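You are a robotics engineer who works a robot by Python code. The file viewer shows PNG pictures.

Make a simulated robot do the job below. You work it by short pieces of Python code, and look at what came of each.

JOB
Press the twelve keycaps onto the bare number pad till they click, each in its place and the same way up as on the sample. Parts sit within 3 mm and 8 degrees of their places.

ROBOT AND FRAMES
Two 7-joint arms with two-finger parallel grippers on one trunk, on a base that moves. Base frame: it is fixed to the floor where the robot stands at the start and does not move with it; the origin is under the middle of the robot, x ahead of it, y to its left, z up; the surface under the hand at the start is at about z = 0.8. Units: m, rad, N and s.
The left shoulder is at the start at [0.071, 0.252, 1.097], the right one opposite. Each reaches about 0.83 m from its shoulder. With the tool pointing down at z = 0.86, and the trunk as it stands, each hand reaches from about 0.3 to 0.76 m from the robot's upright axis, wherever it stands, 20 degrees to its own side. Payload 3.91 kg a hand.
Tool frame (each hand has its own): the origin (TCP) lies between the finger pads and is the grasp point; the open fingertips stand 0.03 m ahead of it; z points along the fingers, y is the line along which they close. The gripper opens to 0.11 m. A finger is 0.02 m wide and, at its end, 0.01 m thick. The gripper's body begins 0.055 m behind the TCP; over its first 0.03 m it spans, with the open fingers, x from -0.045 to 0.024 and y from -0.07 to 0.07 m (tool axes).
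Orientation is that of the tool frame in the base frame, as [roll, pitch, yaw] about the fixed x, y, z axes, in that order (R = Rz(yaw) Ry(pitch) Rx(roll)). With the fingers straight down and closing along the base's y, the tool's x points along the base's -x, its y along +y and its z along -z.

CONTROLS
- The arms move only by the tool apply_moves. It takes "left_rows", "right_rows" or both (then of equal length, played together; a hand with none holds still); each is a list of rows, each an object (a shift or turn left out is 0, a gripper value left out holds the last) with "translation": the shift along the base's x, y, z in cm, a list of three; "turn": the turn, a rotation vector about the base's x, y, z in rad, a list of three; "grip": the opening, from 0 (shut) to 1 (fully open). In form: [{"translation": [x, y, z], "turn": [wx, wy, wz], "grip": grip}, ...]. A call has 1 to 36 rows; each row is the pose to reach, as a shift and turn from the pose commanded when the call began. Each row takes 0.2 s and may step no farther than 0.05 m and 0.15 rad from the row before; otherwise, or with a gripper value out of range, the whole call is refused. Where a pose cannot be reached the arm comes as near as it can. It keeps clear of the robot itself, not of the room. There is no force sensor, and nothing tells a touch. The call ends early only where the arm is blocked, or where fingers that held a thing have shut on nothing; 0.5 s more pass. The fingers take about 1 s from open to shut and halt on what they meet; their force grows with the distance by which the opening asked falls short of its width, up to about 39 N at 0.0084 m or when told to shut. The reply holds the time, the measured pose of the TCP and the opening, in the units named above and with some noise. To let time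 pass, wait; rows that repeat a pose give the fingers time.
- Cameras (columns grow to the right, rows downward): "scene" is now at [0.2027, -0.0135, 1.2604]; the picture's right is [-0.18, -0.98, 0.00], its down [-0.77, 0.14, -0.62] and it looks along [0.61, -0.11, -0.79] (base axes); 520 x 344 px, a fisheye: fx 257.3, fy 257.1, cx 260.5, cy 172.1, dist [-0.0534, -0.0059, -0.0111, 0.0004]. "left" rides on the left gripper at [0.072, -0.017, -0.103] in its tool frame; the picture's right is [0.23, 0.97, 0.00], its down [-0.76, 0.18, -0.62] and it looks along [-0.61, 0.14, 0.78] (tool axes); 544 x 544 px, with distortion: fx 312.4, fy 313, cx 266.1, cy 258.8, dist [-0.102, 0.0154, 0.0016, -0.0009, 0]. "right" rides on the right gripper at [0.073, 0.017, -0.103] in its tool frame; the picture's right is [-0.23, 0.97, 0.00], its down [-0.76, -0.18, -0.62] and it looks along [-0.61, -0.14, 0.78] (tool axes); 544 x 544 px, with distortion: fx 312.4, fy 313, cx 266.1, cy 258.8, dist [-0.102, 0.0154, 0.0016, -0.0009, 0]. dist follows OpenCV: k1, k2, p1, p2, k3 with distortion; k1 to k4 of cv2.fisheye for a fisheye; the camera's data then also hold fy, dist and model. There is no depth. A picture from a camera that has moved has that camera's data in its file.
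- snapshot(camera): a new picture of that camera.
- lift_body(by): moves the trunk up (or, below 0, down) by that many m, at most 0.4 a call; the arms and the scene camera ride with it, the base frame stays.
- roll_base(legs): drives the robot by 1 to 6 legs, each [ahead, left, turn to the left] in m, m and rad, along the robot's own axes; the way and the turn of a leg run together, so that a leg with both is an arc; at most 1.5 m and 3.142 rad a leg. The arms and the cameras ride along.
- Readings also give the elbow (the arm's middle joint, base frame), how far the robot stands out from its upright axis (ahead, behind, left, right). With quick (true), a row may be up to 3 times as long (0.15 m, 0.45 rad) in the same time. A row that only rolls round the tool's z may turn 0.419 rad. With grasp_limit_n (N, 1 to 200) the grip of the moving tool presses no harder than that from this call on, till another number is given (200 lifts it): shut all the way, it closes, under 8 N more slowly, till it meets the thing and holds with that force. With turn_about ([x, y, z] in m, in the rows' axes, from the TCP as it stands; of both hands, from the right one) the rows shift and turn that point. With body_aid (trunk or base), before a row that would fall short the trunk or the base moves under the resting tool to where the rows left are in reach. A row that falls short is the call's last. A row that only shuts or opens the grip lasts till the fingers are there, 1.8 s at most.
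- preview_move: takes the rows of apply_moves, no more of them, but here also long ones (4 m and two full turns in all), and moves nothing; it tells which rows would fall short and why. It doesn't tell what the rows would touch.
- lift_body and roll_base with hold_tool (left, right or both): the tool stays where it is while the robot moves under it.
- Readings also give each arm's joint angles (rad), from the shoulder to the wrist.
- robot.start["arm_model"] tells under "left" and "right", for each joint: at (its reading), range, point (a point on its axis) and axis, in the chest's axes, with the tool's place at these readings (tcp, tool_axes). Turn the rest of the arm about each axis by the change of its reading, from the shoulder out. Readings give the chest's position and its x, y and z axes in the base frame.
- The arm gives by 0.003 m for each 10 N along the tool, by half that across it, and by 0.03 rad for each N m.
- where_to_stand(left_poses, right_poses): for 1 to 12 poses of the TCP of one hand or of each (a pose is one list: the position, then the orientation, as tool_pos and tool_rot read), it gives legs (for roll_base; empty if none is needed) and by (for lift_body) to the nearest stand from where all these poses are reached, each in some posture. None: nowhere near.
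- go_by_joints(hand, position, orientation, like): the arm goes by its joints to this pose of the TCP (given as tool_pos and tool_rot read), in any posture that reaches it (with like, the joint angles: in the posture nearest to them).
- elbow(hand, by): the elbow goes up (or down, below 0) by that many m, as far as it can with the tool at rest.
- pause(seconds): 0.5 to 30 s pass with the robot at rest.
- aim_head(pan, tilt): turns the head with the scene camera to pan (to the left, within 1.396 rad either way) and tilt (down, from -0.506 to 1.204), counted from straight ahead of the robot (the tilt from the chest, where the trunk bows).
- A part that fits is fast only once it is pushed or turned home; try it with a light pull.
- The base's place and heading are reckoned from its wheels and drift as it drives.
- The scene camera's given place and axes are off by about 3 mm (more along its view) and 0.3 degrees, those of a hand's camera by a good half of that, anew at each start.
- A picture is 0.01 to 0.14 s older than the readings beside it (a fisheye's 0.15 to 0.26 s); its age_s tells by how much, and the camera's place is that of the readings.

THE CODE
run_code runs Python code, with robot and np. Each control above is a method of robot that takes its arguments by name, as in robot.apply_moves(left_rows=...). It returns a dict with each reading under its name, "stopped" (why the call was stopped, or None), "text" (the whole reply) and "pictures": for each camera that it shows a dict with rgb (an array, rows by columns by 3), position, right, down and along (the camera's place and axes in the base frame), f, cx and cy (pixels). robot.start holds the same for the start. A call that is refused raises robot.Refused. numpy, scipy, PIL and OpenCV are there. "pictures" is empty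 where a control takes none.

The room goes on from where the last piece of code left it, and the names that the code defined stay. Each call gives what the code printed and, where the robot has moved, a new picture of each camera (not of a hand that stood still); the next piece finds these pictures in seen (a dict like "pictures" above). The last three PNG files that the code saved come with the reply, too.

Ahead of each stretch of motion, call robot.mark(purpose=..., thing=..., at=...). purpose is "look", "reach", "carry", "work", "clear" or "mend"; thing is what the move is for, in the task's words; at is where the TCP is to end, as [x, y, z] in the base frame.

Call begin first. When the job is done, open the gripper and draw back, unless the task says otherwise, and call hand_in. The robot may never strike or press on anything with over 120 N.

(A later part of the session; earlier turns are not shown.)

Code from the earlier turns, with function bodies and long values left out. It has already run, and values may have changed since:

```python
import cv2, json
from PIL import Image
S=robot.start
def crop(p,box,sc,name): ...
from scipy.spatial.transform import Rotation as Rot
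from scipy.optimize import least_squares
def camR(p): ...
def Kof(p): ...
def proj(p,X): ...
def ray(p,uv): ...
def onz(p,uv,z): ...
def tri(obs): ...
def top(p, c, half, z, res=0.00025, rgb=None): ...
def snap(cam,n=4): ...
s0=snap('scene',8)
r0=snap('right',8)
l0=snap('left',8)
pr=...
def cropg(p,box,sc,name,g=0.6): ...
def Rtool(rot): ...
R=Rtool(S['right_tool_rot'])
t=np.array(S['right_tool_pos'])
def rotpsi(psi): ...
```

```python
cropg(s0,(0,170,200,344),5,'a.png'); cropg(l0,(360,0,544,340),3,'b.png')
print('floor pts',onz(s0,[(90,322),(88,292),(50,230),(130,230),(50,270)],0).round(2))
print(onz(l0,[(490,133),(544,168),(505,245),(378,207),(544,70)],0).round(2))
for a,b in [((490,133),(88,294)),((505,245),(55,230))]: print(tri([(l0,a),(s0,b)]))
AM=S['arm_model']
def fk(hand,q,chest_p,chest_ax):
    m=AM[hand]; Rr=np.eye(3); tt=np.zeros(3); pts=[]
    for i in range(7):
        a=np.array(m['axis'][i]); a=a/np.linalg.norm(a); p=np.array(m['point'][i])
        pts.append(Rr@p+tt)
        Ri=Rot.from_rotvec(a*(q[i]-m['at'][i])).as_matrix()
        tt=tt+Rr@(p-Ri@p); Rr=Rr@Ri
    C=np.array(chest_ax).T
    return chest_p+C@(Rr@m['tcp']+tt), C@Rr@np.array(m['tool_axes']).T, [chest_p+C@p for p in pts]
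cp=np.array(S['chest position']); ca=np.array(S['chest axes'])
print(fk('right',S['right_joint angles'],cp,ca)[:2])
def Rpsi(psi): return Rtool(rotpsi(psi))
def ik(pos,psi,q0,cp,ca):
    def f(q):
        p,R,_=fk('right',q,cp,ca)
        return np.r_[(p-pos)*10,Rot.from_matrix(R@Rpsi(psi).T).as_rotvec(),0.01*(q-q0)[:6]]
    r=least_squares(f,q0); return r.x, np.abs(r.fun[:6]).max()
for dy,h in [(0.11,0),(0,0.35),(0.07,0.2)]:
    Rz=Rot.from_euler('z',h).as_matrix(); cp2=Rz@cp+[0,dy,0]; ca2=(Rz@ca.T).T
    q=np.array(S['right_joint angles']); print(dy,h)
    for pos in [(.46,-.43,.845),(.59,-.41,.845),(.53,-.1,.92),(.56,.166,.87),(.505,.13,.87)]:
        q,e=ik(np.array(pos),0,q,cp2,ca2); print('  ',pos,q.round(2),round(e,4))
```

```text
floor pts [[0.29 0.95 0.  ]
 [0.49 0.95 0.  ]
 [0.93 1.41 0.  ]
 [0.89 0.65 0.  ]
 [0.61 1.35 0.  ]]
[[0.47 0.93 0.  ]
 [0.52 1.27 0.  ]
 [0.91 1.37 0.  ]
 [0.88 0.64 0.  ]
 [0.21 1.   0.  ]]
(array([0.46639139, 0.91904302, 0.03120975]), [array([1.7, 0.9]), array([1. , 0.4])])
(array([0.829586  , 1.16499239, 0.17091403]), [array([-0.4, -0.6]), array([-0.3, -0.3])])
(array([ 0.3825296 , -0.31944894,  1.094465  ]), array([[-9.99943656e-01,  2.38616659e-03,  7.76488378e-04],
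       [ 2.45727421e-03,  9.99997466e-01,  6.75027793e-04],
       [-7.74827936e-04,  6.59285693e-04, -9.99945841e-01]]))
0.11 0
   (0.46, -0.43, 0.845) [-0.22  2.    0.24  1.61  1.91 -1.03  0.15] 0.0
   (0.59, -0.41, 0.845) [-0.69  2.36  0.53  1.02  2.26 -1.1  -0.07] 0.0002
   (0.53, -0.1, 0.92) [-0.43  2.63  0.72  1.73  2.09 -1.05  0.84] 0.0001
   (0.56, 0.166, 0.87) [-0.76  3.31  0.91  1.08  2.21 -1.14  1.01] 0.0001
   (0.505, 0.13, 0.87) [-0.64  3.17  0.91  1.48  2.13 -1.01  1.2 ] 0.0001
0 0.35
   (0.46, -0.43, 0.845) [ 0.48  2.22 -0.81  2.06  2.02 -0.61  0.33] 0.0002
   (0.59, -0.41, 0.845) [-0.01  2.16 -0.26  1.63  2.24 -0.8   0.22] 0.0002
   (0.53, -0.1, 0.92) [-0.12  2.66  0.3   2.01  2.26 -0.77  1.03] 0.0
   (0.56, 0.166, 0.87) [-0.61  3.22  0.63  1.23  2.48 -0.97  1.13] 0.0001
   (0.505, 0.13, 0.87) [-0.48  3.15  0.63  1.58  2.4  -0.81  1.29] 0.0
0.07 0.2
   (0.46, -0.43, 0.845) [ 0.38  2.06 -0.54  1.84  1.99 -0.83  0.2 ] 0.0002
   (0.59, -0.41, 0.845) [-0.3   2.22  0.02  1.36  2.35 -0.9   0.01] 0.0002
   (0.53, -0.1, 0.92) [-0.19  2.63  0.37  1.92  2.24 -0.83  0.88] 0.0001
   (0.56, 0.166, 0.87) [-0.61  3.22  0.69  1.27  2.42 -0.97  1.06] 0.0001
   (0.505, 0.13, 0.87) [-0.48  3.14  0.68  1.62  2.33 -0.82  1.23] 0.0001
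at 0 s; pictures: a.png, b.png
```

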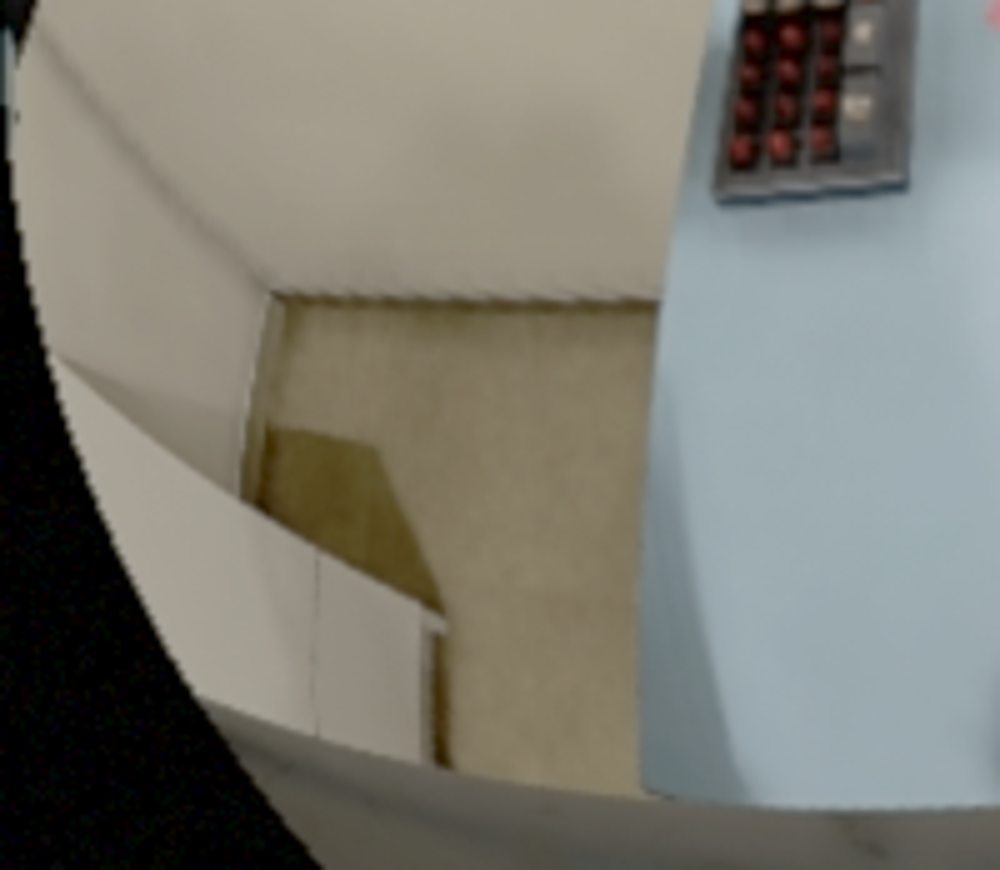

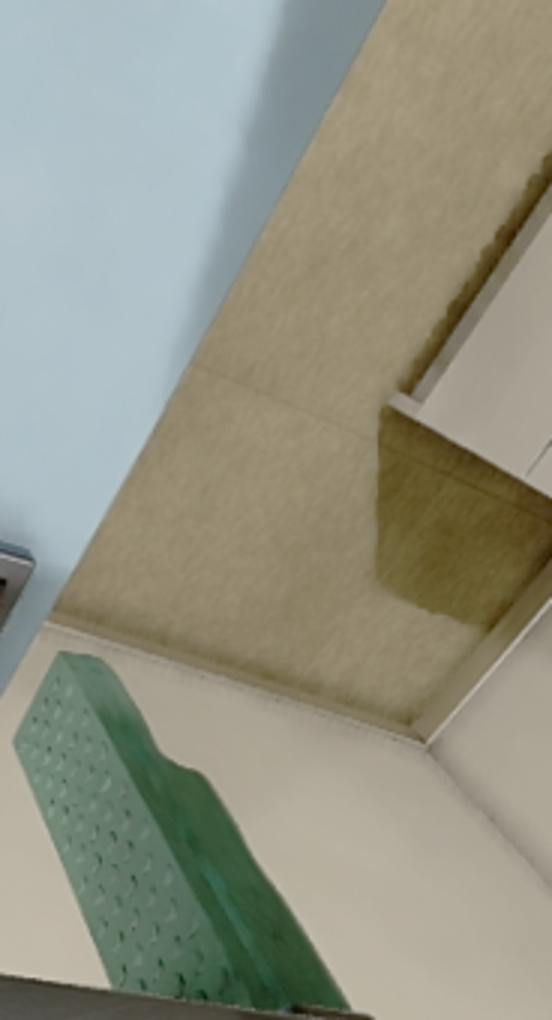

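```python
def ikm(hand,pos,psi,q0,cp,ca):
    rg=np.array(AM[hand]['range']); mid=rg.mean(1); hw=(rg[:,1]-rg[:,0])/2
    def f(q):
        p,R,_=fk(hand,q,cp,ca)
        return np.r_[(p-pos)*30,3*Rot.from_matrix(R@Rpsi(psi).T).as_rotvec(),0.01*(q-q0)[:6],0.2*np.maximum(0,np.abs(q-mid)-hw+0.3)]
    r=least_squares(f,np.clip(q0,rg[:,0]+1e-3,rg[:,1]-1e-3),bounds=(rg[:,0],rg[:,1])); 
    return r.x, np.abs(r.fun[:3]).max()/30, (hw-np.abs(r.x-mid)).min(), fk(hand,r.x,cp,ca)[2][3]
for hand,dy,h in [('right',0,0.524),('right',0.1,0.5),('right',0,0.7),('left',-0.33,0),('left',-0.2,-0.35),('left',-0.1,-0.55),('left',0,-0.75)]:
    Rz=Rot.from_euler('z',h).as_matrix(); cp2=Rz@cp+[0,dy,0]; ca2=(Rz@ca.T).T
    q=np.array(S[hand+'_joint angles']); print(hand,dy,h)
    PP=[(.46,-.43,.845),(.55,-.455,.845),(.59,-.41,.845),(.53,-.1,.92),(.505,.166,.87),(.56,.166,.87)]
    for pos in (PP if hand=='right' else PP[::-1]):
        q,e,m,el=ikm(hand,np.array(pos),0,q,cp2,ca2); print('  ',pos,q.round(2),round(e,4),round(m,2),el.round(2))
```

```text
right 0 0.524
   (0.46, -0.43, 0.845) [ 0.85  2.28 -1.29  2.09  1.99 -0.6   0.24] 0.0 0.29 [ 0.28 -0.45  1.28]
   (0.55, -0.455, 0.845) [ 0.82  2.08 -1.1   1.75  2.08 -0.82  0.13] 0.0 0.48 [ 0.31 -0.46  1.23]
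   (0.59, -0.41, 0.845) [ 0.75  1.98 -0.88  1.71  1.96 -0.94  0.3 ] 0.0 0.59 [ 0.34 -0.46  1.21]
   (0.53, -0.1, 0.92) [ 1.74  1.28 -1.13  2.17  1.55 -1.71  1.39] 0.0 0.29 [ 0.45 -0.39  1.07]
   (0.505, 0.166, 0.87) [ 1.84  0.47 -1.34  1.67  1.35 -1.71  1.69] 0.0 0.3 [ 0.51 -0.14  1.02]
   (0.56, 0.166, 0.87) [ 1.86  0.46 -1.32  1.49  1.34 -1.69  1.51] 0.0 0.32 [ 0.51 -0.14  1.03]
right 0.1 0.5
   (0.46, -0.43, 0.845) [ 0.67  2.25 -1.36  1.8   2.54 -0.56 -0.41] 0.0 0.32 [ 0.3  -0.34  1.28]
   (0.55, -0.455, 0.845) [ 0.57  2.07 -1.12  1.43  2.51 -0.8  -0.37] 0.0 0.35 [ 0.34 -0.35  1.23]
   (0.59, -0.41, 0.845) [ 0.46  2.04 -0.9   1.43  2.39 -0.84 -0.18] 0.0 0.47 [ 0.35 -0.35  1.22]
   (0.53, -0.1, 0.92) [ 0.34  2.27 -0.21  2.19  2.   -0.88  0.95] 0.0 0.3 [ 0.37 -0.28  1.3 ]
   (0.505, 0.166, 0.87) [-0.88  2.42  1.25  1.94  1.61 -1.33  1.69] 0.0 0.15 [ 0.51 -0.13  1.13]
   (0.56, 0.166, 0.87) [-0.89  2.43  1.25  1.75  1.65 -1.34  1.51] 0.0 0.14 [ 0.51 -0.13  1.13]
right 0 0.7
   (0.46, -0.43, 0.845) [ 0.74  2.39 -1.6   2.07  2.56 -0.36 -0.34] 0.0 0.18 [ 0.34 -0.37  1.31]
   (0.55, -0.455, 0.845) [ 0.74  2.24 -1.44  1.75  2.56 -0.59 -0.29] 0.0 0.3 [ 0.37 -0.38  1.28]
   (0.59, -0.41, 0.845) [ 0.64  2.2  -1.24  1.73  2.47 -0.63 -0.09] 0.0 0.37 [ 0.39 -0.37  1.27]
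   (0.53, -0.1, 0.92) [ 0.44  2.27 -0.28  2.3   1.95 -0.87  1.22] 0.0 0.21 [ 0.42 -0.32  1.3 ]
   (0.505, 0.166, 0.87) [-0.88  2.41  1.24  1.87  1.63 -1.33  1.82] 0.0 0.16 [ 0.55 -0.13  1.13]
   (0.56, 0.166, 0.87) [-0.89  2.4   1.24  1.71  1.66 -1.33  1.63] 0.0 0.17 [ 0.55 -0.13  1.13]
left -0.33 0
   (0.56, 0.166, 0.87) [ 2.04  1.08 -1.6   1.29 -1.58  1.49 -2.93] 0.0 0.07 [0.25 0.2  1.09]
   (0.505, 0.166, 0.87) [ 2.07  1.25 -1.65  1.55 -1.58  1.47 -2.84] 0.0 0.16 [0.2  0.23 1.09]
   (0.53, -0.1, 0.92) [ 2.15  0.78 -1.61  1.73 -1.53  1.57 -2.19] 0.0 0.44 [0.33 0.13 1.11]
   (0.59, -0.41, 0.845) [ 1.98 -0.21 -1.58  0.73 -1.65  1.5  -2.19] 0.0 0.19 [ 0.39 -0.18  1.06]
   (0.55, -0.455, 0.845) [ 1.97 -0.28 -1.57  0.8  -1.68  1.51 -2.06] 0.0 0.13 [ 0.38 -0.2   1.06]
   (0.46, -0.43, 0.845) [ 1.97 -0.06 -1.6   1.4  -1.69  1.52 -1.68] 0.0 0.34 [ 0.4  -0.13  1.05]
left -0.2 -0.35
   (0.56, 0.166, 0.87) [ 1.99  1.58 -1.57  1.83 -1.6   1.46 -2.53] 0.0 0.47 [0.29 0.32 1.09]
   (0.505, 0.166, 0.87) [ 1.98  1.72 -1.58  2.04 -1.61  1.45 -2.47] 0.0 0.47 [0.25 0.33 1.1 ]
   (0.53, -0.1, 0.92) [ 2.11  1.01 -1.54  2.01 -1.55  1.6  -1.79] 0.0 0.4 [0.43 0.19 1.1 ]
   (0.59, -0.41, 0.845) [ 2.   -0.02 -1.6   0.82 -1.62  1.48 -1.95] 0.0 0.38 [ 0.45 -0.14  1.06]
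   (0.55, -0.455, 0.845) [ 1.98 -0.15 -1.58  0.76 -1.65  1.5  -1.88] 0.0 0.26 [ 0.43 -0.17  1.06]
   (0.46, -0.43, 0.845) [ 1.98  0.02 -1.61  1.32 -1.67  1.51 -1.49] 0.0 0.43 [ 0.46 -0.12  1.06]
left -0.1 -0.55
   (0.56, 0.166, 0.87) [ 2.02  1.76 -1.62  2.06 -1.62  1.45 -2.28] 0.0 0.45 [0.34 0.38 1.1 ]
   (0.505, 0.166, 0.87) [ 2.01  1.88 -1.63  2.26 -1.64  1.44 -2.21] 0.0 0.25 [0.3  0.39 1.1 ]
   (0.53, -0.1, 0.92) [ 2.13  1.04 -1.57  2.06 -1.54  1.59 -1.57] 0.0 0.42 [0.5  0.21 1.1 ]
   (0.59, -0.41, 0.845) [ 2.   -0.07 -1.61  0.55 -1.59  1.47 -1.97] 0.0 0.33 [ 0.44 -0.14  1.06]
   (0.55, -0.455, 0.845) [ 1.99 -0.3  -1.58  0.27 -1.62  1.47 -2.02] 0.0005 0.1 [ 0.39 -0.19  1.06]
   (0.46, -0.43, 0.845) [ 2.   -0.01 -1.61  1.1  -1.64  1.49 -1.48] 0.0 0.4 [ 0.46 -0.12  1.06]
left 0 -0.75
   (0.56, 0.166, 0.87) [ 2.04  1.87 -1.65  2.22 -1.64  1.45 -2.05] 0.0 0.3 [0.39 0.42 1.1 ]
   (0.505, 0.166, 0.87) [ 2.02  1.97 -1.66  2.41 -1.67  1.45 -1.95] 0.0 0.1 [0.37 0.44 1.1 ]
   (0.53, -0.1, 0.92) [ 2.14  1.06 -1.59  2.04 -1.54  1.58 -1.41] 0.0 0.42 [0.55 0.21 1.11]
   (0.59, -0.41, 0.845) [ 2.   -0.13 -1.6   0.2  -1.59  1.4  -2.06] 0.0033 0.16 [ 0.41 -0.14  1.06]
   (0.55, -0.455, 0.845) [ 1.99 -0.22 -1.6   0.19 -1.6   1.33 -1.97] 0.0069 0.16 [ 0.39 -0.15  1.06]
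   (0.46, -0.43, 0.845) [ 2.01 -0.06 -1.64  0.76 -1.58  1.47 -1.57] 0.0 0.34 [ 0.43 -0.12  1.07]
at 0 s; pictures: none, as the robot has not moved
```

```python
robot.mark(purpose='reach',thing='keycaps and bare number pad (one stand for both)',at=[0.383,-0.199,1.095])
r=robot.roll_base(legs=[[0,0.12,0]])
print(r['text']); last=r
```

```text
time_s: 2.1
left_tool_pos: [0.4303, 0.1623, 1.0671]
left_tool_rot: [3.141, 0.001, 3.14]
left_gripper_width: 0.11
left_joint angles: [2.271, 0.323, -1.286, 1.794, -1.323, 1.861, -1.611]
left_elbow: [0.3912, 0.4515, 1.1619]
right_tool_pos: [0.3842, -0.1952, 1.0949]
right_tool_rot: [3.141, 0.0, -3.14]
right_gripper_width: 0.11
right_joint angles: [0.316, 2.215, 0.536, 2.103, 2.243, -1.463, 0.742]
right_elbow: [0.1387, -0.3858, 1.3011]
trunk travel left (down, up): [-0.361, 0.153]
robot x, y, heading: [0.0019, 0.1212, -0.002]
stands out: [0.482, 0.303, 0.394, 0.589]
chest position: [0.0532, 0.1228, 1.1071]
chest axes: [[0.866, 0.0006, -0.5], [-0.001, 1.0, -0.0004], [0.5, 0.0009, 0.866]]
head pan, tilt: [-0.18, 0.904]
at 2 s; pictures: scene, right, left
```

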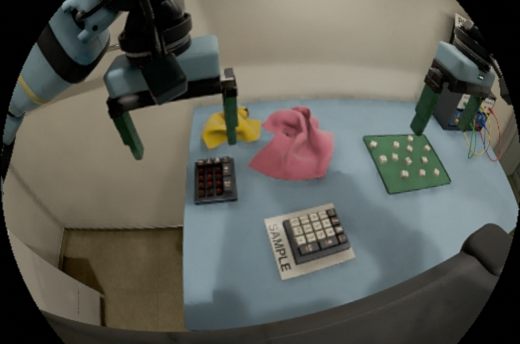

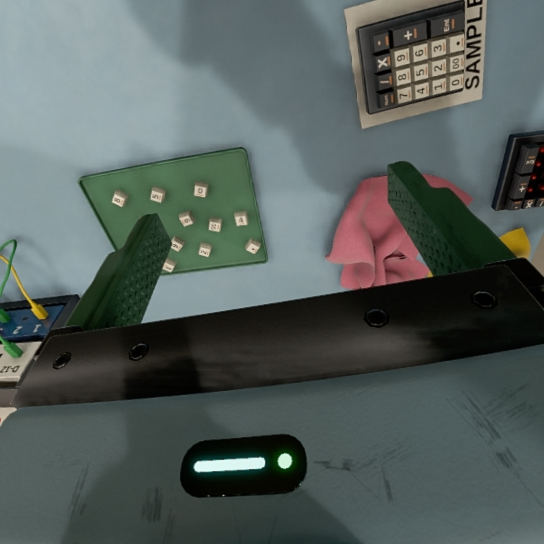

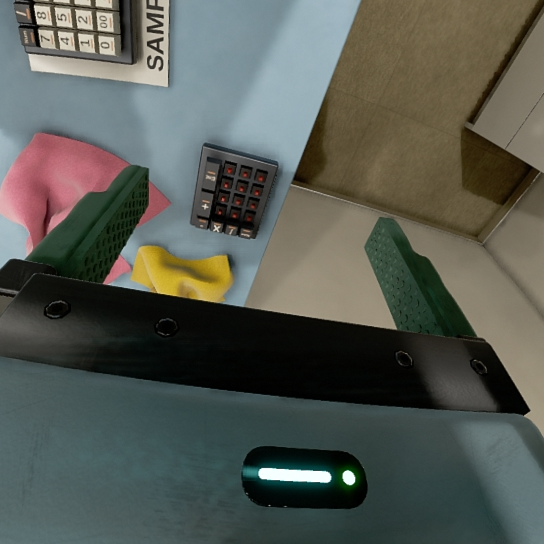

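```python
s1=snap('scene',6); r1=snap('right',6); l1=snap('left',6)
print(np.abs(r1['L'][0]['pictures']['right']['rgb'].astype(int)-r1['L'][1]['pictures']['right']['rgb']).mean())
Image.fromarray(top(r1,(0.53,-0.365),0.14,0.82,0.00025)).save('b.png')
cropg(l1,(180,135,295,250),9,'c.png',0.7)
def pose(r,h): return np.array(r[h+'_tool_pos']),Rtool(r[h+'_tool_rot'])
def mount(p,r,h):
    t,R=pose(r,h); return R.T@(p['position']-t), camR(p)@R
for h,p,rr in [('left',l0,S),('left',l1,last),('right',r0,S),('right',r1,last)]: print(h,mount(p,rr,h)[0].round(4),Rot.from_matrix(mount(p,rr,h)[1]).as_rotvec().round(4))
ML=mount(l0,S,'left'); MR=mount(r0,S,'right')
def vcam(t,R,M,base):
    q={k:v for k,v in base.items() if k not in('L',)}; q['position']=t+R@M[0]; C=M[1]@R.T; q['right'],q['down'],q['along']=C; return q
RL=Rot.from_euler('x',-0.9).as_matrix()@Rpsi(0); print(RL[:,2])
camL=np.array([0.50,0.36,0.905]); tL=camL-RL@ML[0]; print('tcp',tL,'tips',tL+RL@[0,0,.03],tL+RL@[0,.065,.03],tL+RL@[0,-.065,.03],'body',tL+RL@[0,-.07,-.055],tL+RL@[0,.07,-.055])
v=vcam(tL,RL,ML,l0)
print(proj(v,[[.505,.166,.84],[.56,.166,.84],[.58,.166,.84],[.505,.11,.84],[.58,.11,.84],[.53,.15,.9]]).round())
def line_rows(t0,R0,t1,R1,n,g0=None,g1=None):
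    w=Rot.from_matrix(R1@R0.T).as_rotvec(); rows=[]
    for i in range(1,n+1):
        u=i/n; s=0.5*u+0.5*u*u*(3-2*u)
        d={'translation':((t1-t0)*s*100).tolist(),'turn':(w*s).tolist()}
        if g1 is not None: d['grip']=float(g0+(g1-g0)*min(1,u*1.5))
        rows.append(d)
    return rows
t0,R0=pose(last,'left')
rowsL=line_rows(t0,R0,tL,RL,10,1,0)
print(robot.preview_move(left_rows=rowsL)['text'])
```

```text
0.8908773068050749
left [ 0.0727 -0.0193 -0.1039] [ 0.5684  0.4486 -1.2855]
left [ 0.0721 -0.017  -0.1031] [ 0.567   0.4495 -1.2868]
right [ 0.072   0.0155 -0.1016] [ 0.4766  0.6045 -1.7231]
right [ 0.0719  0.0164 -0.1038] [ 0.4767  0.6054 -1.7249]
[ 1.49975978e-32 -7.83326910e-01 -6.21609968e-01]
tcp [0.57266549 0.29059345 0.82534212] tips [0.57266549 0.26709365 0.80669382] [0.57266549 0.30749829 0.75577757] [0.57266549 0.226689   0.85761007] body [0.57266549 0.29016373 0.91436355] [0.57266549 0.37718913 0.80469779]
[[129.   4.]
 [128. 112.]
 [128. 145.]
 [ 99.  -4.]
 [102. 116.]
 [ -6.  42.]]
every row is in reach
at 2 s; pictures: scene, b.png, c.png
```

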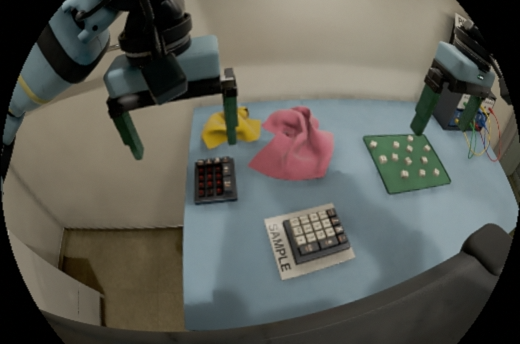

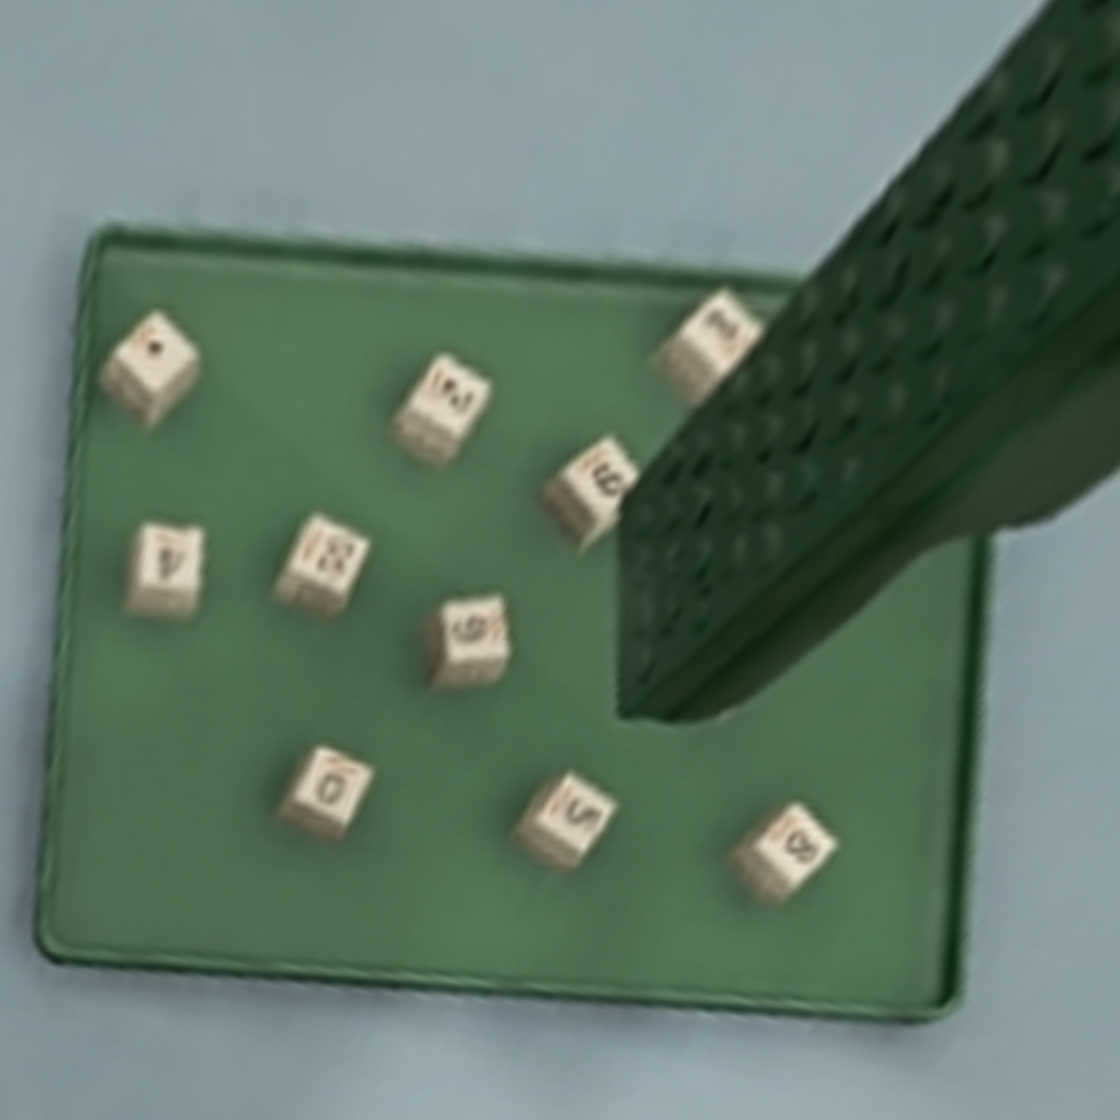

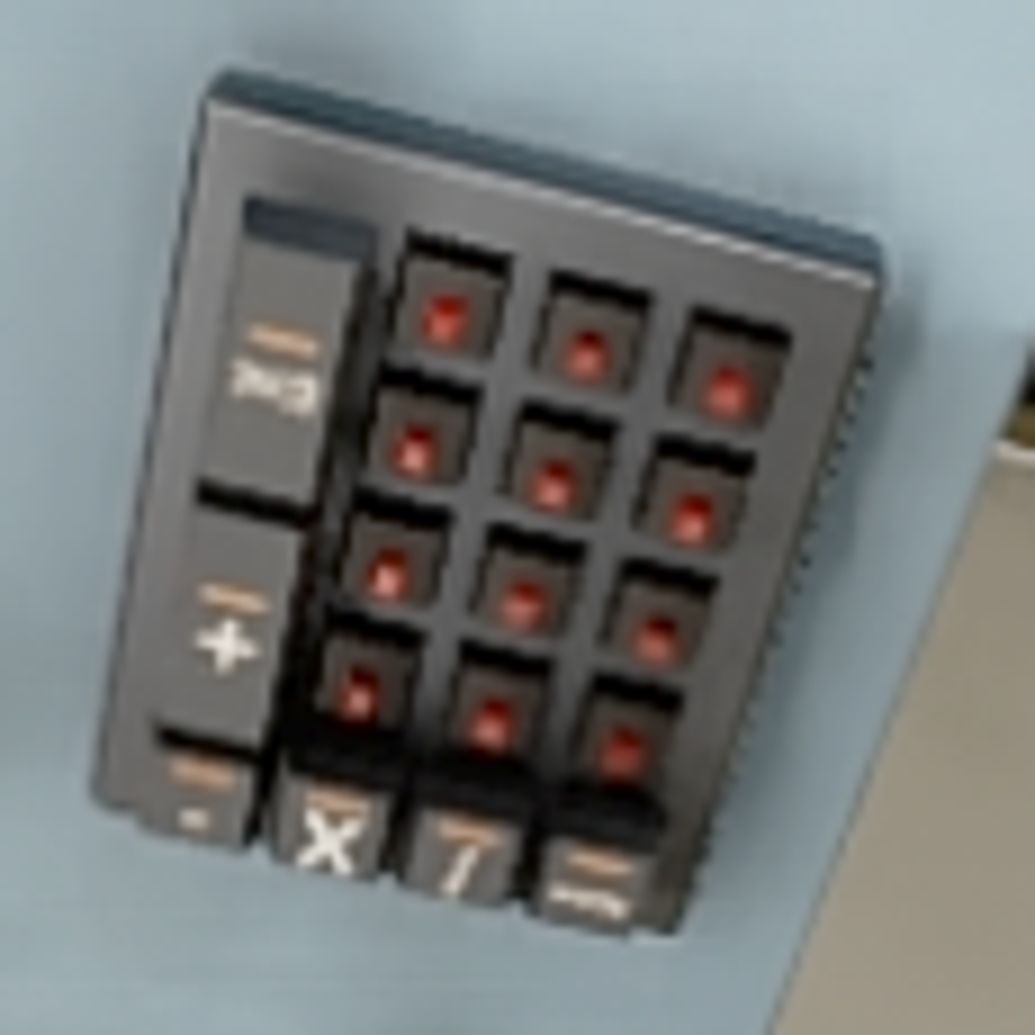

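```python
RL=Rot.from_euler('x',-1.15).as_matrix()@Rpsi(0)
camL=np.array([0.475,0.365,0.90]); tL=camL-RL@ML[0]; print('tcp',tL,'tips',tL+RL@[0,0,.03])
v=vcam(tL,RL,ML,l0)
print(proj(v,[[.505,.166,.84],[.56,.166,.84],[.58,.166,.84],[.505,.11,.84],[.58,.11,.84],[.53,.15,.9]]).round())
print('edge',onz(l1,[(292,184),(248,300),(358,5)],0.806).round(3))
rowsL=line_rows(t0,R0,tL,RL,11,1,0.12)
pv=robot.preview_move(left_rows=rowsL); print(pv['text'])
if 'every row' in pv['text']:
    robot.mark(purpose='clear',thing='bare number pad (left hand out of the way, its camera facing the pad)',at=tL.tolist())
    last=robot.apply_moves(left_rows=rowsL); print(last['text'])
```

```text
tcp [0.54766549 0.27804346 0.83998995] tips [0.54766549 0.25066054 0.82773532]
[[210.  71.]
 [199. 158.]
 [196. 184.]
 [189.  55.]
 [180. 153.]
 [100.  96.]]
edge [[0.516 0.216 0.806]
 [0.733 0.202 0.806]
 [0.32  0.227 0.806]]
every row is in reach
time_s: 4.7
left_tool_pos: [0.5478, 0.2794, 0.8384]
left_tool_rot: [-1.99, -0.002, -3.138]
left_gripper_width: 0.0137
left_joint angles: [1.363, 0.777, -0.979, 1.475, -0.969, 1.063, -2.915]
left_elbow: [0.272, 0.5926, 0.939]
right_tool_pos: [0.3842, -0.1955, 1.0948]
right_tool_rot: [3.141, 0.0, -3.14]
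right_gripper_width: 0.11
right_joint angles: [0.318, 2.215, 0.538, 2.103, 2.243, -1.464, 0.74]
right_elbow: [0.1423, -0.3879, 1.2998]
left joints allow a turn about the tool's z of: [0.175, -6.283]
trunk travel left (down, up): [-0.361, 0.153]
robot x, y, heading: [0.0019, 0.1215, -0.002]
stands out: [0.595, 0.304, 0.547, 0.59]
chest position: [0.0551, 0.1243, 1.107]
chest axes: [[0.8655, 0.0008, -0.501], [-0.0009, 1.0, 0.0], [0.501, 0.0004, 0.8655]]
head pan, tilt: [-0.18, 0.904]
at 5 s; pictures: scene, left
```

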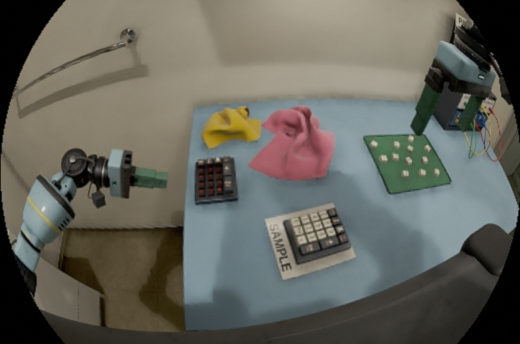

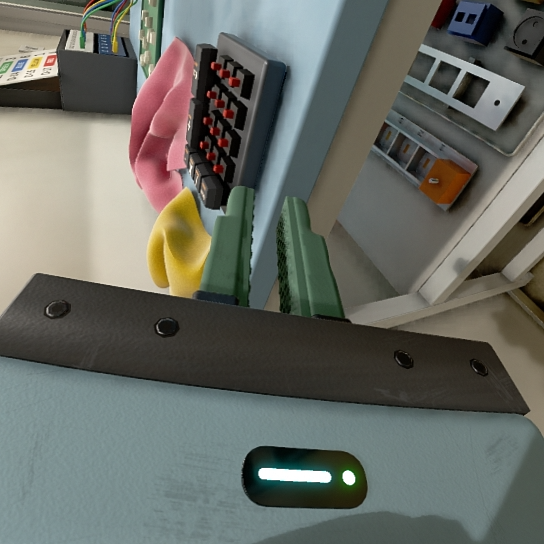

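```python
l2=snap('left',6)
def lookat(p,target,half,n=900,up=(0,0,1),asp=1.0):
    # virtual pinhole camera at p's place, upright, looking at target; half = half width in m at the target
    a=np.array(target,float)-p['position']; D=np.linalg.norm(a); a/=D
    rt=np.cross(a,up); rt/=np.linalg.norm(rt); dn=np.cross(a,rt)
    f=n/2/(half/D); m=int(n*asp)
    u,v=np.meshgrid((np.arange(n)-(n-1)/2)/f,(np.arange(m)-(m-1)/2)/f)
    X=p['position']+a+u[...,None]*rt+v[...,None]*dn
    uv=proj(p,X).astype(np.float32)
    return dict(rgb=cv2.remap(p['rgb'],uv[...,0],uv[...,1],cv2.INTER_CUBIC),position=p['position'].copy(),right=rt,down=dn,along=a,f=f,fy=f,cx=(n-1)/2,cy=(m-1)/2,dist=np.zeros(5),model='radial')
def save(a,name,g=0.7):
    if isinstance(a,dict): a=a['rgb']
    Image.fromarray((255*(a/255.)**g).astype(np.uint8)).save(name)
vl2=lookat(l2,(0.538,0.15,0.835),0.075,1400,asp=0.55); save(vl2,'a.png')
vl1=lookat(l1,(0.54,0.14,0.835),0.065,1100,up=(1,0,0)); save(vl1,'b.png')
```

```text
at 5 s; pictures: a.png, b.png
```

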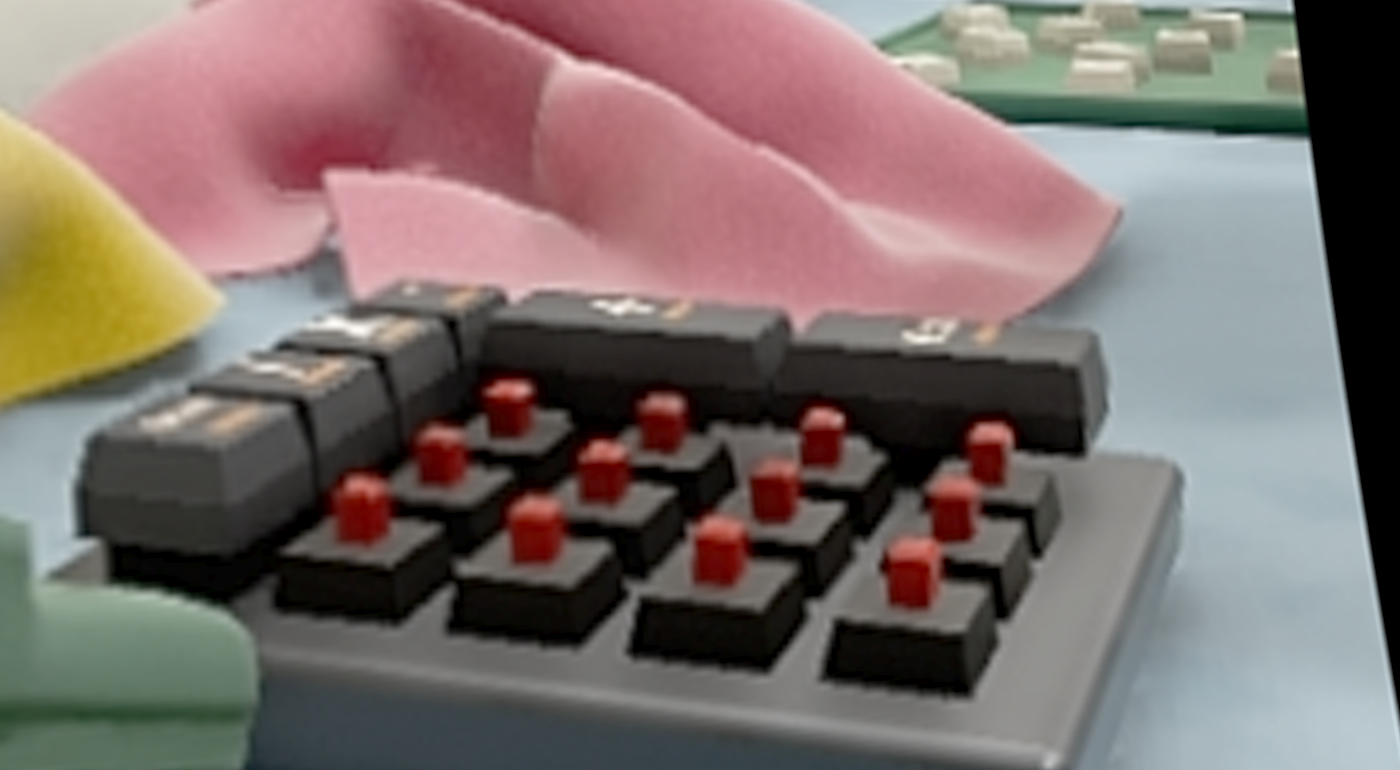

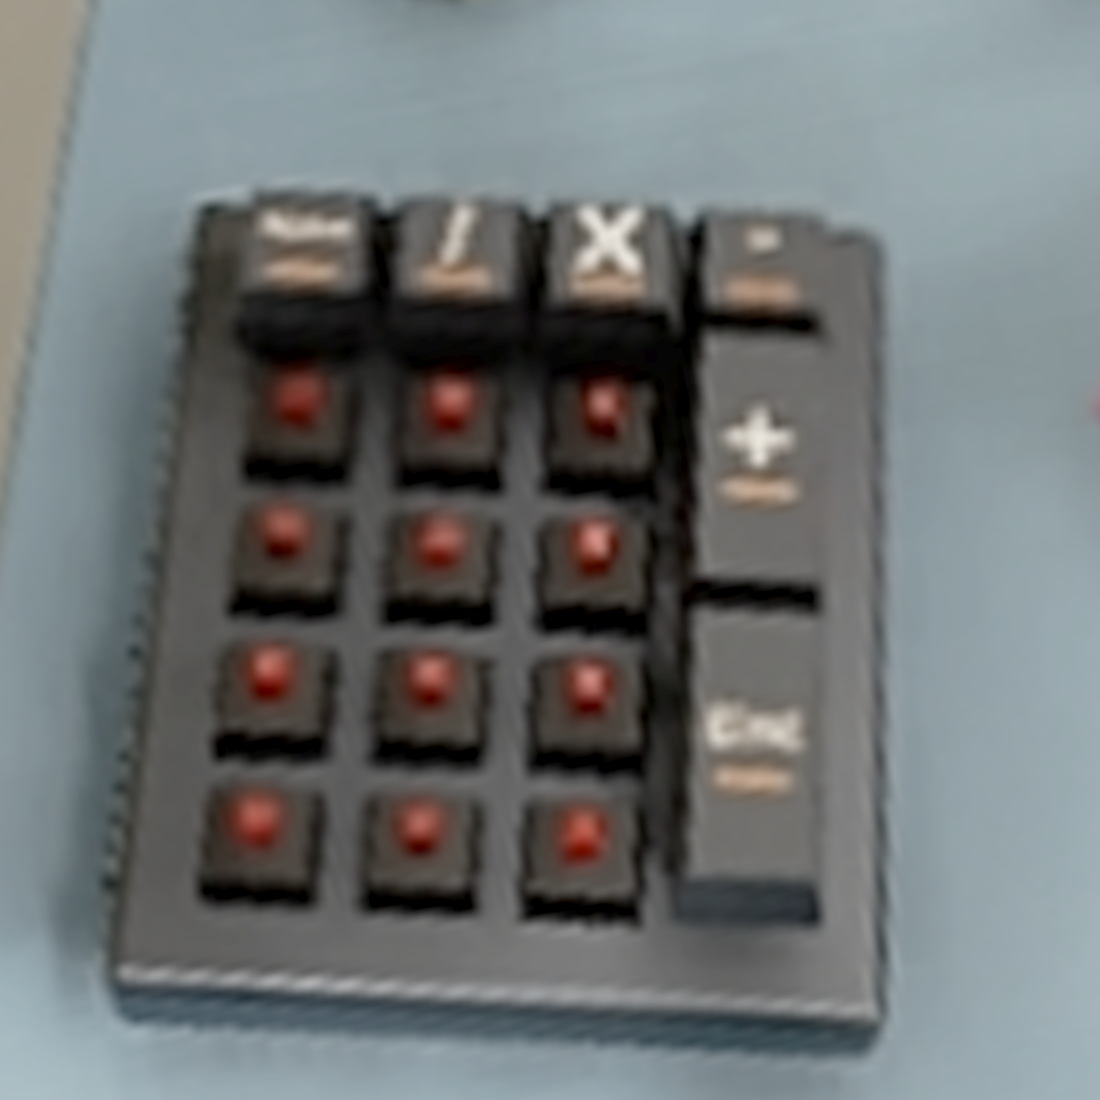

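```python
PITCH=0.019
def su(r,c): return np.array([(1.5-r)*PITCH,(1-c)*PITCH])
def Rz(a): return Rot.from_euler('z',a).as_matrix()
def padpts(x):
    hs,hh,wb,wt,cb,cm,ct,cw,ctw,bo=x[4:14]; O=[]
    st={(0,0):(362,482),(1,0):(537,502),(2,0):(721,523),(3,0):(915,545),(0,1):(441,430),(1,1):(604,446),(2,1):(776,464),(3,1):(955,483),(0,2):(510,384),(1,2):(663,398),(2,2):(823,412),(3,2):(990,428)}
    for k,uv in st.items(): O.append((vl2,[*su(*k),hs],uv))
    for r_,(a,b,c,d) in {3:((820,675),(971,694),(830,615),(965,631)),2:((628,650),(770,669),(637,596),(765,611)),1:((447,629),(580,646),(455,574),(577,588)),0:((273,606),(400,622),(279,555),(395,567))}.items():
        s=su(r_,0); O+=[(vl2,[s[0]+wb,s[1]+wb,0],a),(vl2,[s[0]-wb,s[1]+wb,0],b),(vl2,[s[0]+wt,s[1]+wt,hh],c),(vl2,[s[0]-wt,s[1]+wt,hh],d)]
    s=su(-1,0)
    for (a,b,w,z,uv) in [(1,1,cw,cb,(80,537)),(-1,1,cw,cb,(224,555)),(1,1,cw,cm,(77,490)),(-1,1,cw,cm,(222,506)),(1,1,ctw,ct,(92,436)),(-1,1,ctw,ct,(210,452)),(-1,-1,ctw,ct,(293,403))]:
        O.append((vl2,[s[0]+a*w,s[1]+b*w,z],uv))
    for c,(a,b) in enumerate([((232,419),(303,270)),((322,372),(456,278)),((399,331),(606,285)),((462,297),(763,291))]):
        s=su(-1,c); O+=[(vl2,[s[0]-bo,s[1],ct],a),(vl1,[s[0]-bo,s[1],ct],b)]
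    for r_,a,b in [(0.5,(677,310),(759,490)),(2.5,(987,335),(754,779))]:
        s=su(r_,3); O+=[(vl2,[s[0]-bo,s[1],ct],a),(vl1,[s[0]-bo,s[1],ct],b)]
    for c,(a,b) in enumerate([((198,903),(315,910)),((360,913),(476,917)),((520,920),(640,925))]):
        s=su(3,c); O+=[(vl1,[s[0]-wb,s[1]+wb,0],a),(vl1,[s[0]-wb,s[1]-wb,0],b)]
    return O
def f(x): return np.concatenate([proj(p,x[:3]+Rz(x[3])@X)-uv for p,X,uv in padpts(x)])
sol=least_squares(f,[.535,.147,.822,-.04,.011,.005,.007,.0065,.006,.011,.017,.009,.0075,.005],x_scale=.001)
print(sol.x[:3].round(4),np.degrees(sol.x[3]),dict(zip('hs,hh,wb,wt,cb,cm,ct,cw,ctw,bo'.split(','),(sol.x[4:]*1000).round(2))),np.sqrt((sol.fun**2).mean()))
print(sol.fun.reshape(-1,2).round(0).tolist())
PADL=sol.x[:4].copy()
```

```text
[0.5381 0.1539 0.8163] -2.2710042207444943 {'hs': np.float64(11.92), 'hh': np.float64(5.75), 'wb': np.float64(7.32), 'wt': np.float64(6.43), 'cb': np.float64(6.03), 'cm': np.float64(11.16), 'ct': np.float64(17.08), 'cw': np.float64(8.91), 'ctw': np.float64(7.43), 'bo': np.float64(5.39)} 4.799663026759782
[[4.0, 0.0], [1.0, -1.0], [-1.0, -3.0], [-3.0, -5.0], [2.0, 1.0], [1.0, 1.0], [-1.0, -1.0], [-2.0, -2.0], [0.0, 3.0], [-1.0, 3.0], [-2.0, 3.0], [-2.0, 2.0], [-5.0, 2.0], [-2.0, 3.0], [-2.0, 2.0], [-1.0, 3.0], [-3.0, 3.0], [1.0, 2.0], [-1.0, -1.0], [-0.0, -1.0], [-3.0, 1.0], [3.0, 2.0], [-0.0, -1.0], [-1.0, -0.0], [-0.0, 2.0], [4.0, 3.0], [3.0, -2.0], [3.0, -0.0], [4.0, -1.0], [14.0, -0.0], [3.0, -1.0], [13.0, 0.0], [4.0, -5.0], [16.0, -8.0], [4.0, 2.0], [13.0, 3.0], [-5.0, -5.0], [8.0, 4.0], [-5.0, -7.0], [5.0, 5.0], [-3.0, -7.0], [6.0, 4.0], [-7.0, -7.0], [3.0, 8.0], [-5.0, -7.0], [-2.0, 6.0], [-3.0, -8.0], [-5.0, -7.0], [2.0, -8.0], [-6.0, -10.0], [3.0, -8.0], [-4.0, -10.0], [0.0, -9.0]]
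at 5 s; pictures: none, as the robot has not moved
```

```python
cp=np.array(last['chest position']); ca=np.array(last['chest axes'])
qc=np.array(last['right_joint angles'])
for q0 in ([2.0,1.2,-1.5,1.6,1.55,-1.5,0.7],[1.3,1.3,-1.0,1.6,1.55,-1.5,0.7],[2.4,1.2,-2.0,1.6,1.55,-1.5,0.7]):
    q1,e,m,el=ikm('right',np.array([.466,-.372,.92]),-30,np.array(q0),cp,ca); print(q1.round(2),e,m,el.round(2))
    for s in np.linspace(0,1,6):
        p,R,pts=fk('right',qc+(q1-qc)*s,cp,ca); print('   ',p.round(3),R[:,2].round(2),pts[3].round(2))
q=ikm('right',np.array([.466,-.372,.92]),-30,np.array([2.0,1.2,-1.5,1.6,1.55,-1.5,0.7]),cp,ca)[0]
for pos in [(.5,-.2,.92),(.52,0,.92),(.567,.172,.865),(.51,.172,.865)]:
    q,e,m,el=ikm('right',np.array(pos),87.7,q,cp,ca); print(q.round(2),e,m,el.round(2))
```

```text
[ 2.05  1.37 -1.48  1.72  1.57 -1.62  0.87] 1.0546088119456343e-07 0.3879055073202735 [ 0.17 -0.45  1.1 ]
    [ 0.385 -0.194  1.096] [ 0.  0. -1.] [ 0.14 -0.38  1.3 ]
    [ 0.385 -0.3    1.092] [ 0.1   0.04 -0.99] [ 0.08 -0.42  1.26]
    [ 0.38 -0.37  1.05] [ 0.13  0.1  -0.99] [ 0.06 -0.45  1.19]
    [ 0.392 -0.394  0.99 ] [ 0.11  0.15 -0.98] [ 0.07 -0.46  1.13]
    [ 0.425 -0.386  0.941] [ 0.05  0.14 -0.99] [ 0.11 -0.46  1.1 ]
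    [ 0.466 -0.372  0.92 ] [ 0.  0. -1.] [ 0.17 -0.45  1.1 ]
[ 1.66  1.35 -1.02  1.72  1.5  -1.71  0.87] 4.629929020172341e-07 0.29713974624717365 [ 0.17 -0.45  1.07]
    [ 0.385 -0.194  1.096] [ 0.  0. -1.] [ 0.14 -0.38  1.3 ]
    [ 0.39  -0.291  1.092] [ 0.09  0.02 -1.  ] [ 0.09 -0.42  1.26]
    [ 0.389 -0.36   1.058] [ 0.12  0.06 -0.99] [ 0.07 -0.45  1.2 ]
    [ 0.399 -0.393  1.004] [ 0.1   0.09 -0.99] [ 0.08 -0.46  1.14]
    [ 0.426 -0.393  0.952] [ 0.05  0.09 -0.99] [ 0.12 -0.46  1.09]
    [ 0.466 -0.372  0.92 ] [ 0.  0. -1.] [ 0.17 -0.45  1.07]
[ 2.46  1.36 -1.96  1.72  1.64 -1.53  0.87] 1.061182946515693e-07 0.4770229989839445 [ 0.17 -0.45  1.12]
    [ 0.385 -0.194  1.096] [ 0.  0. -1.] [ 0.14 -0.38  1.3 ]
    [ 0.379 -0.309  1.089] [ 0.11  0.06 -0.99] [ 0.07 -0.42  1.25]
    [ 0.373 -0.375  1.037] [ 0.15  0.17 -0.98] [ 0.04 -0.45  1.18]
    [ 0.392 -0.385  0.971] [ 0.12  0.24 -0.96] [ 0.06 -0.46  1.12]
    [ 0.429 -0.37   0.926] [ 0.05  0.2  -0.98] [ 0.12 -0.46  1.1 ]
    [ 0.466 -0.372  0.92 ] [ 0.  0. -1.] [ 0.17 -0.45  1.12]
[ 2.06  1.04 -1.48  1.85  1.57 -1.63 -0.73] 8.187300246098594e-08 0.3781897420380276 [ 0.27 -0.4   1.09]
[ 2.07  0.54 -1.5   1.71  1.56 -1.63 -0.35] 1.6873741971734635e-07 0.3764129371996221 [ 0.37 -0.27  1.09]
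[ 2.   -0.02 -1.56  1.08  1.48 -1.54 -0.42] 5.549956997308314e-07 0.3767666665922762 [ 0.4  -0.09  1.07]
[ 2.    0.06 -1.57  1.38  1.48 -1.55 -0.21] 1.6245980072326915e-07 0.46128335206625515 [ 0.41 -0.12  1.07]
at 5 s; pictures: none, as the robot has not moved
```

```python
robot.mark(purpose='reach',thing='keycap 5',at=[0.466,-0.370,0.92])
last=robot.go_by_joints(hand='right',position=[0.466,-0.370,0.92],orientation=rotpsi(-30),like=[2.05,1.37,-1.48,1.72,1.57,-1.62,0.87])
print(last['text'])
CMD={'t':np.array([0.466,-0.370,0.92]),'psi':-30.0,'g':1.0}
LOG=[]
def shot(tag,left=False,n=4):
    p=snap('right',n); p.pop('L'); e=dict(tag=tag,p=p,t=CMD['t'].copy(),psi=CMD['psi'],g=CMD['g'],read={k:v for k,v in last.items() if k not in('pictures','text')})
    if left: e['l']=snap('left',n); e['l'].pop('L')
    LOG.append(e); return e
e=shot('hover5')
save(top(e['p'],(0.53,-0.365),0.14,0.816,0.0002),'a.png',1)
```

```text
time_s: 9.0
left_tool_pos: [0.5475, 0.2794, 0.8384]
left_tool_rot: [-1.991, -0.003, -3.138]
left_gripper_width: 0.0137
left_joint angles: [1.377, 0.784, -1.009, 1.473, -0.949, 1.049, -2.925]
left_elbow: [0.2716, 0.593, 0.9403]
right_tool_pos: [0.4665, -0.3692, 0.9187]
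right_tool_rot: [3.14, -0.001, 2.616]
right_gripper_width: 0.11
right_joint angles: [1.95, 1.367, -1.363, 1.724, 1.555, -1.641, 0.88]
right_elbow: [0.1695, -0.4514, 1.0881]
trunk travel left (down, up): [-0.361, 0.153]
robot x, y, heading: [0.0019, 0.1214, -0.002]
stands out: [0.594, 0.303, 0.548, 0.635]
chest position: [0.0534, 0.123, 1.1072]
chest axes: [[0.8663, 0.0008, -0.4996], [-0.0009, 1.0, 0.0], [0.4996, 0.0004, 0.8663]]
head pan, tilt: [-0.18, 0.904]
at 9 s; pictures: scene, right, a.png
```

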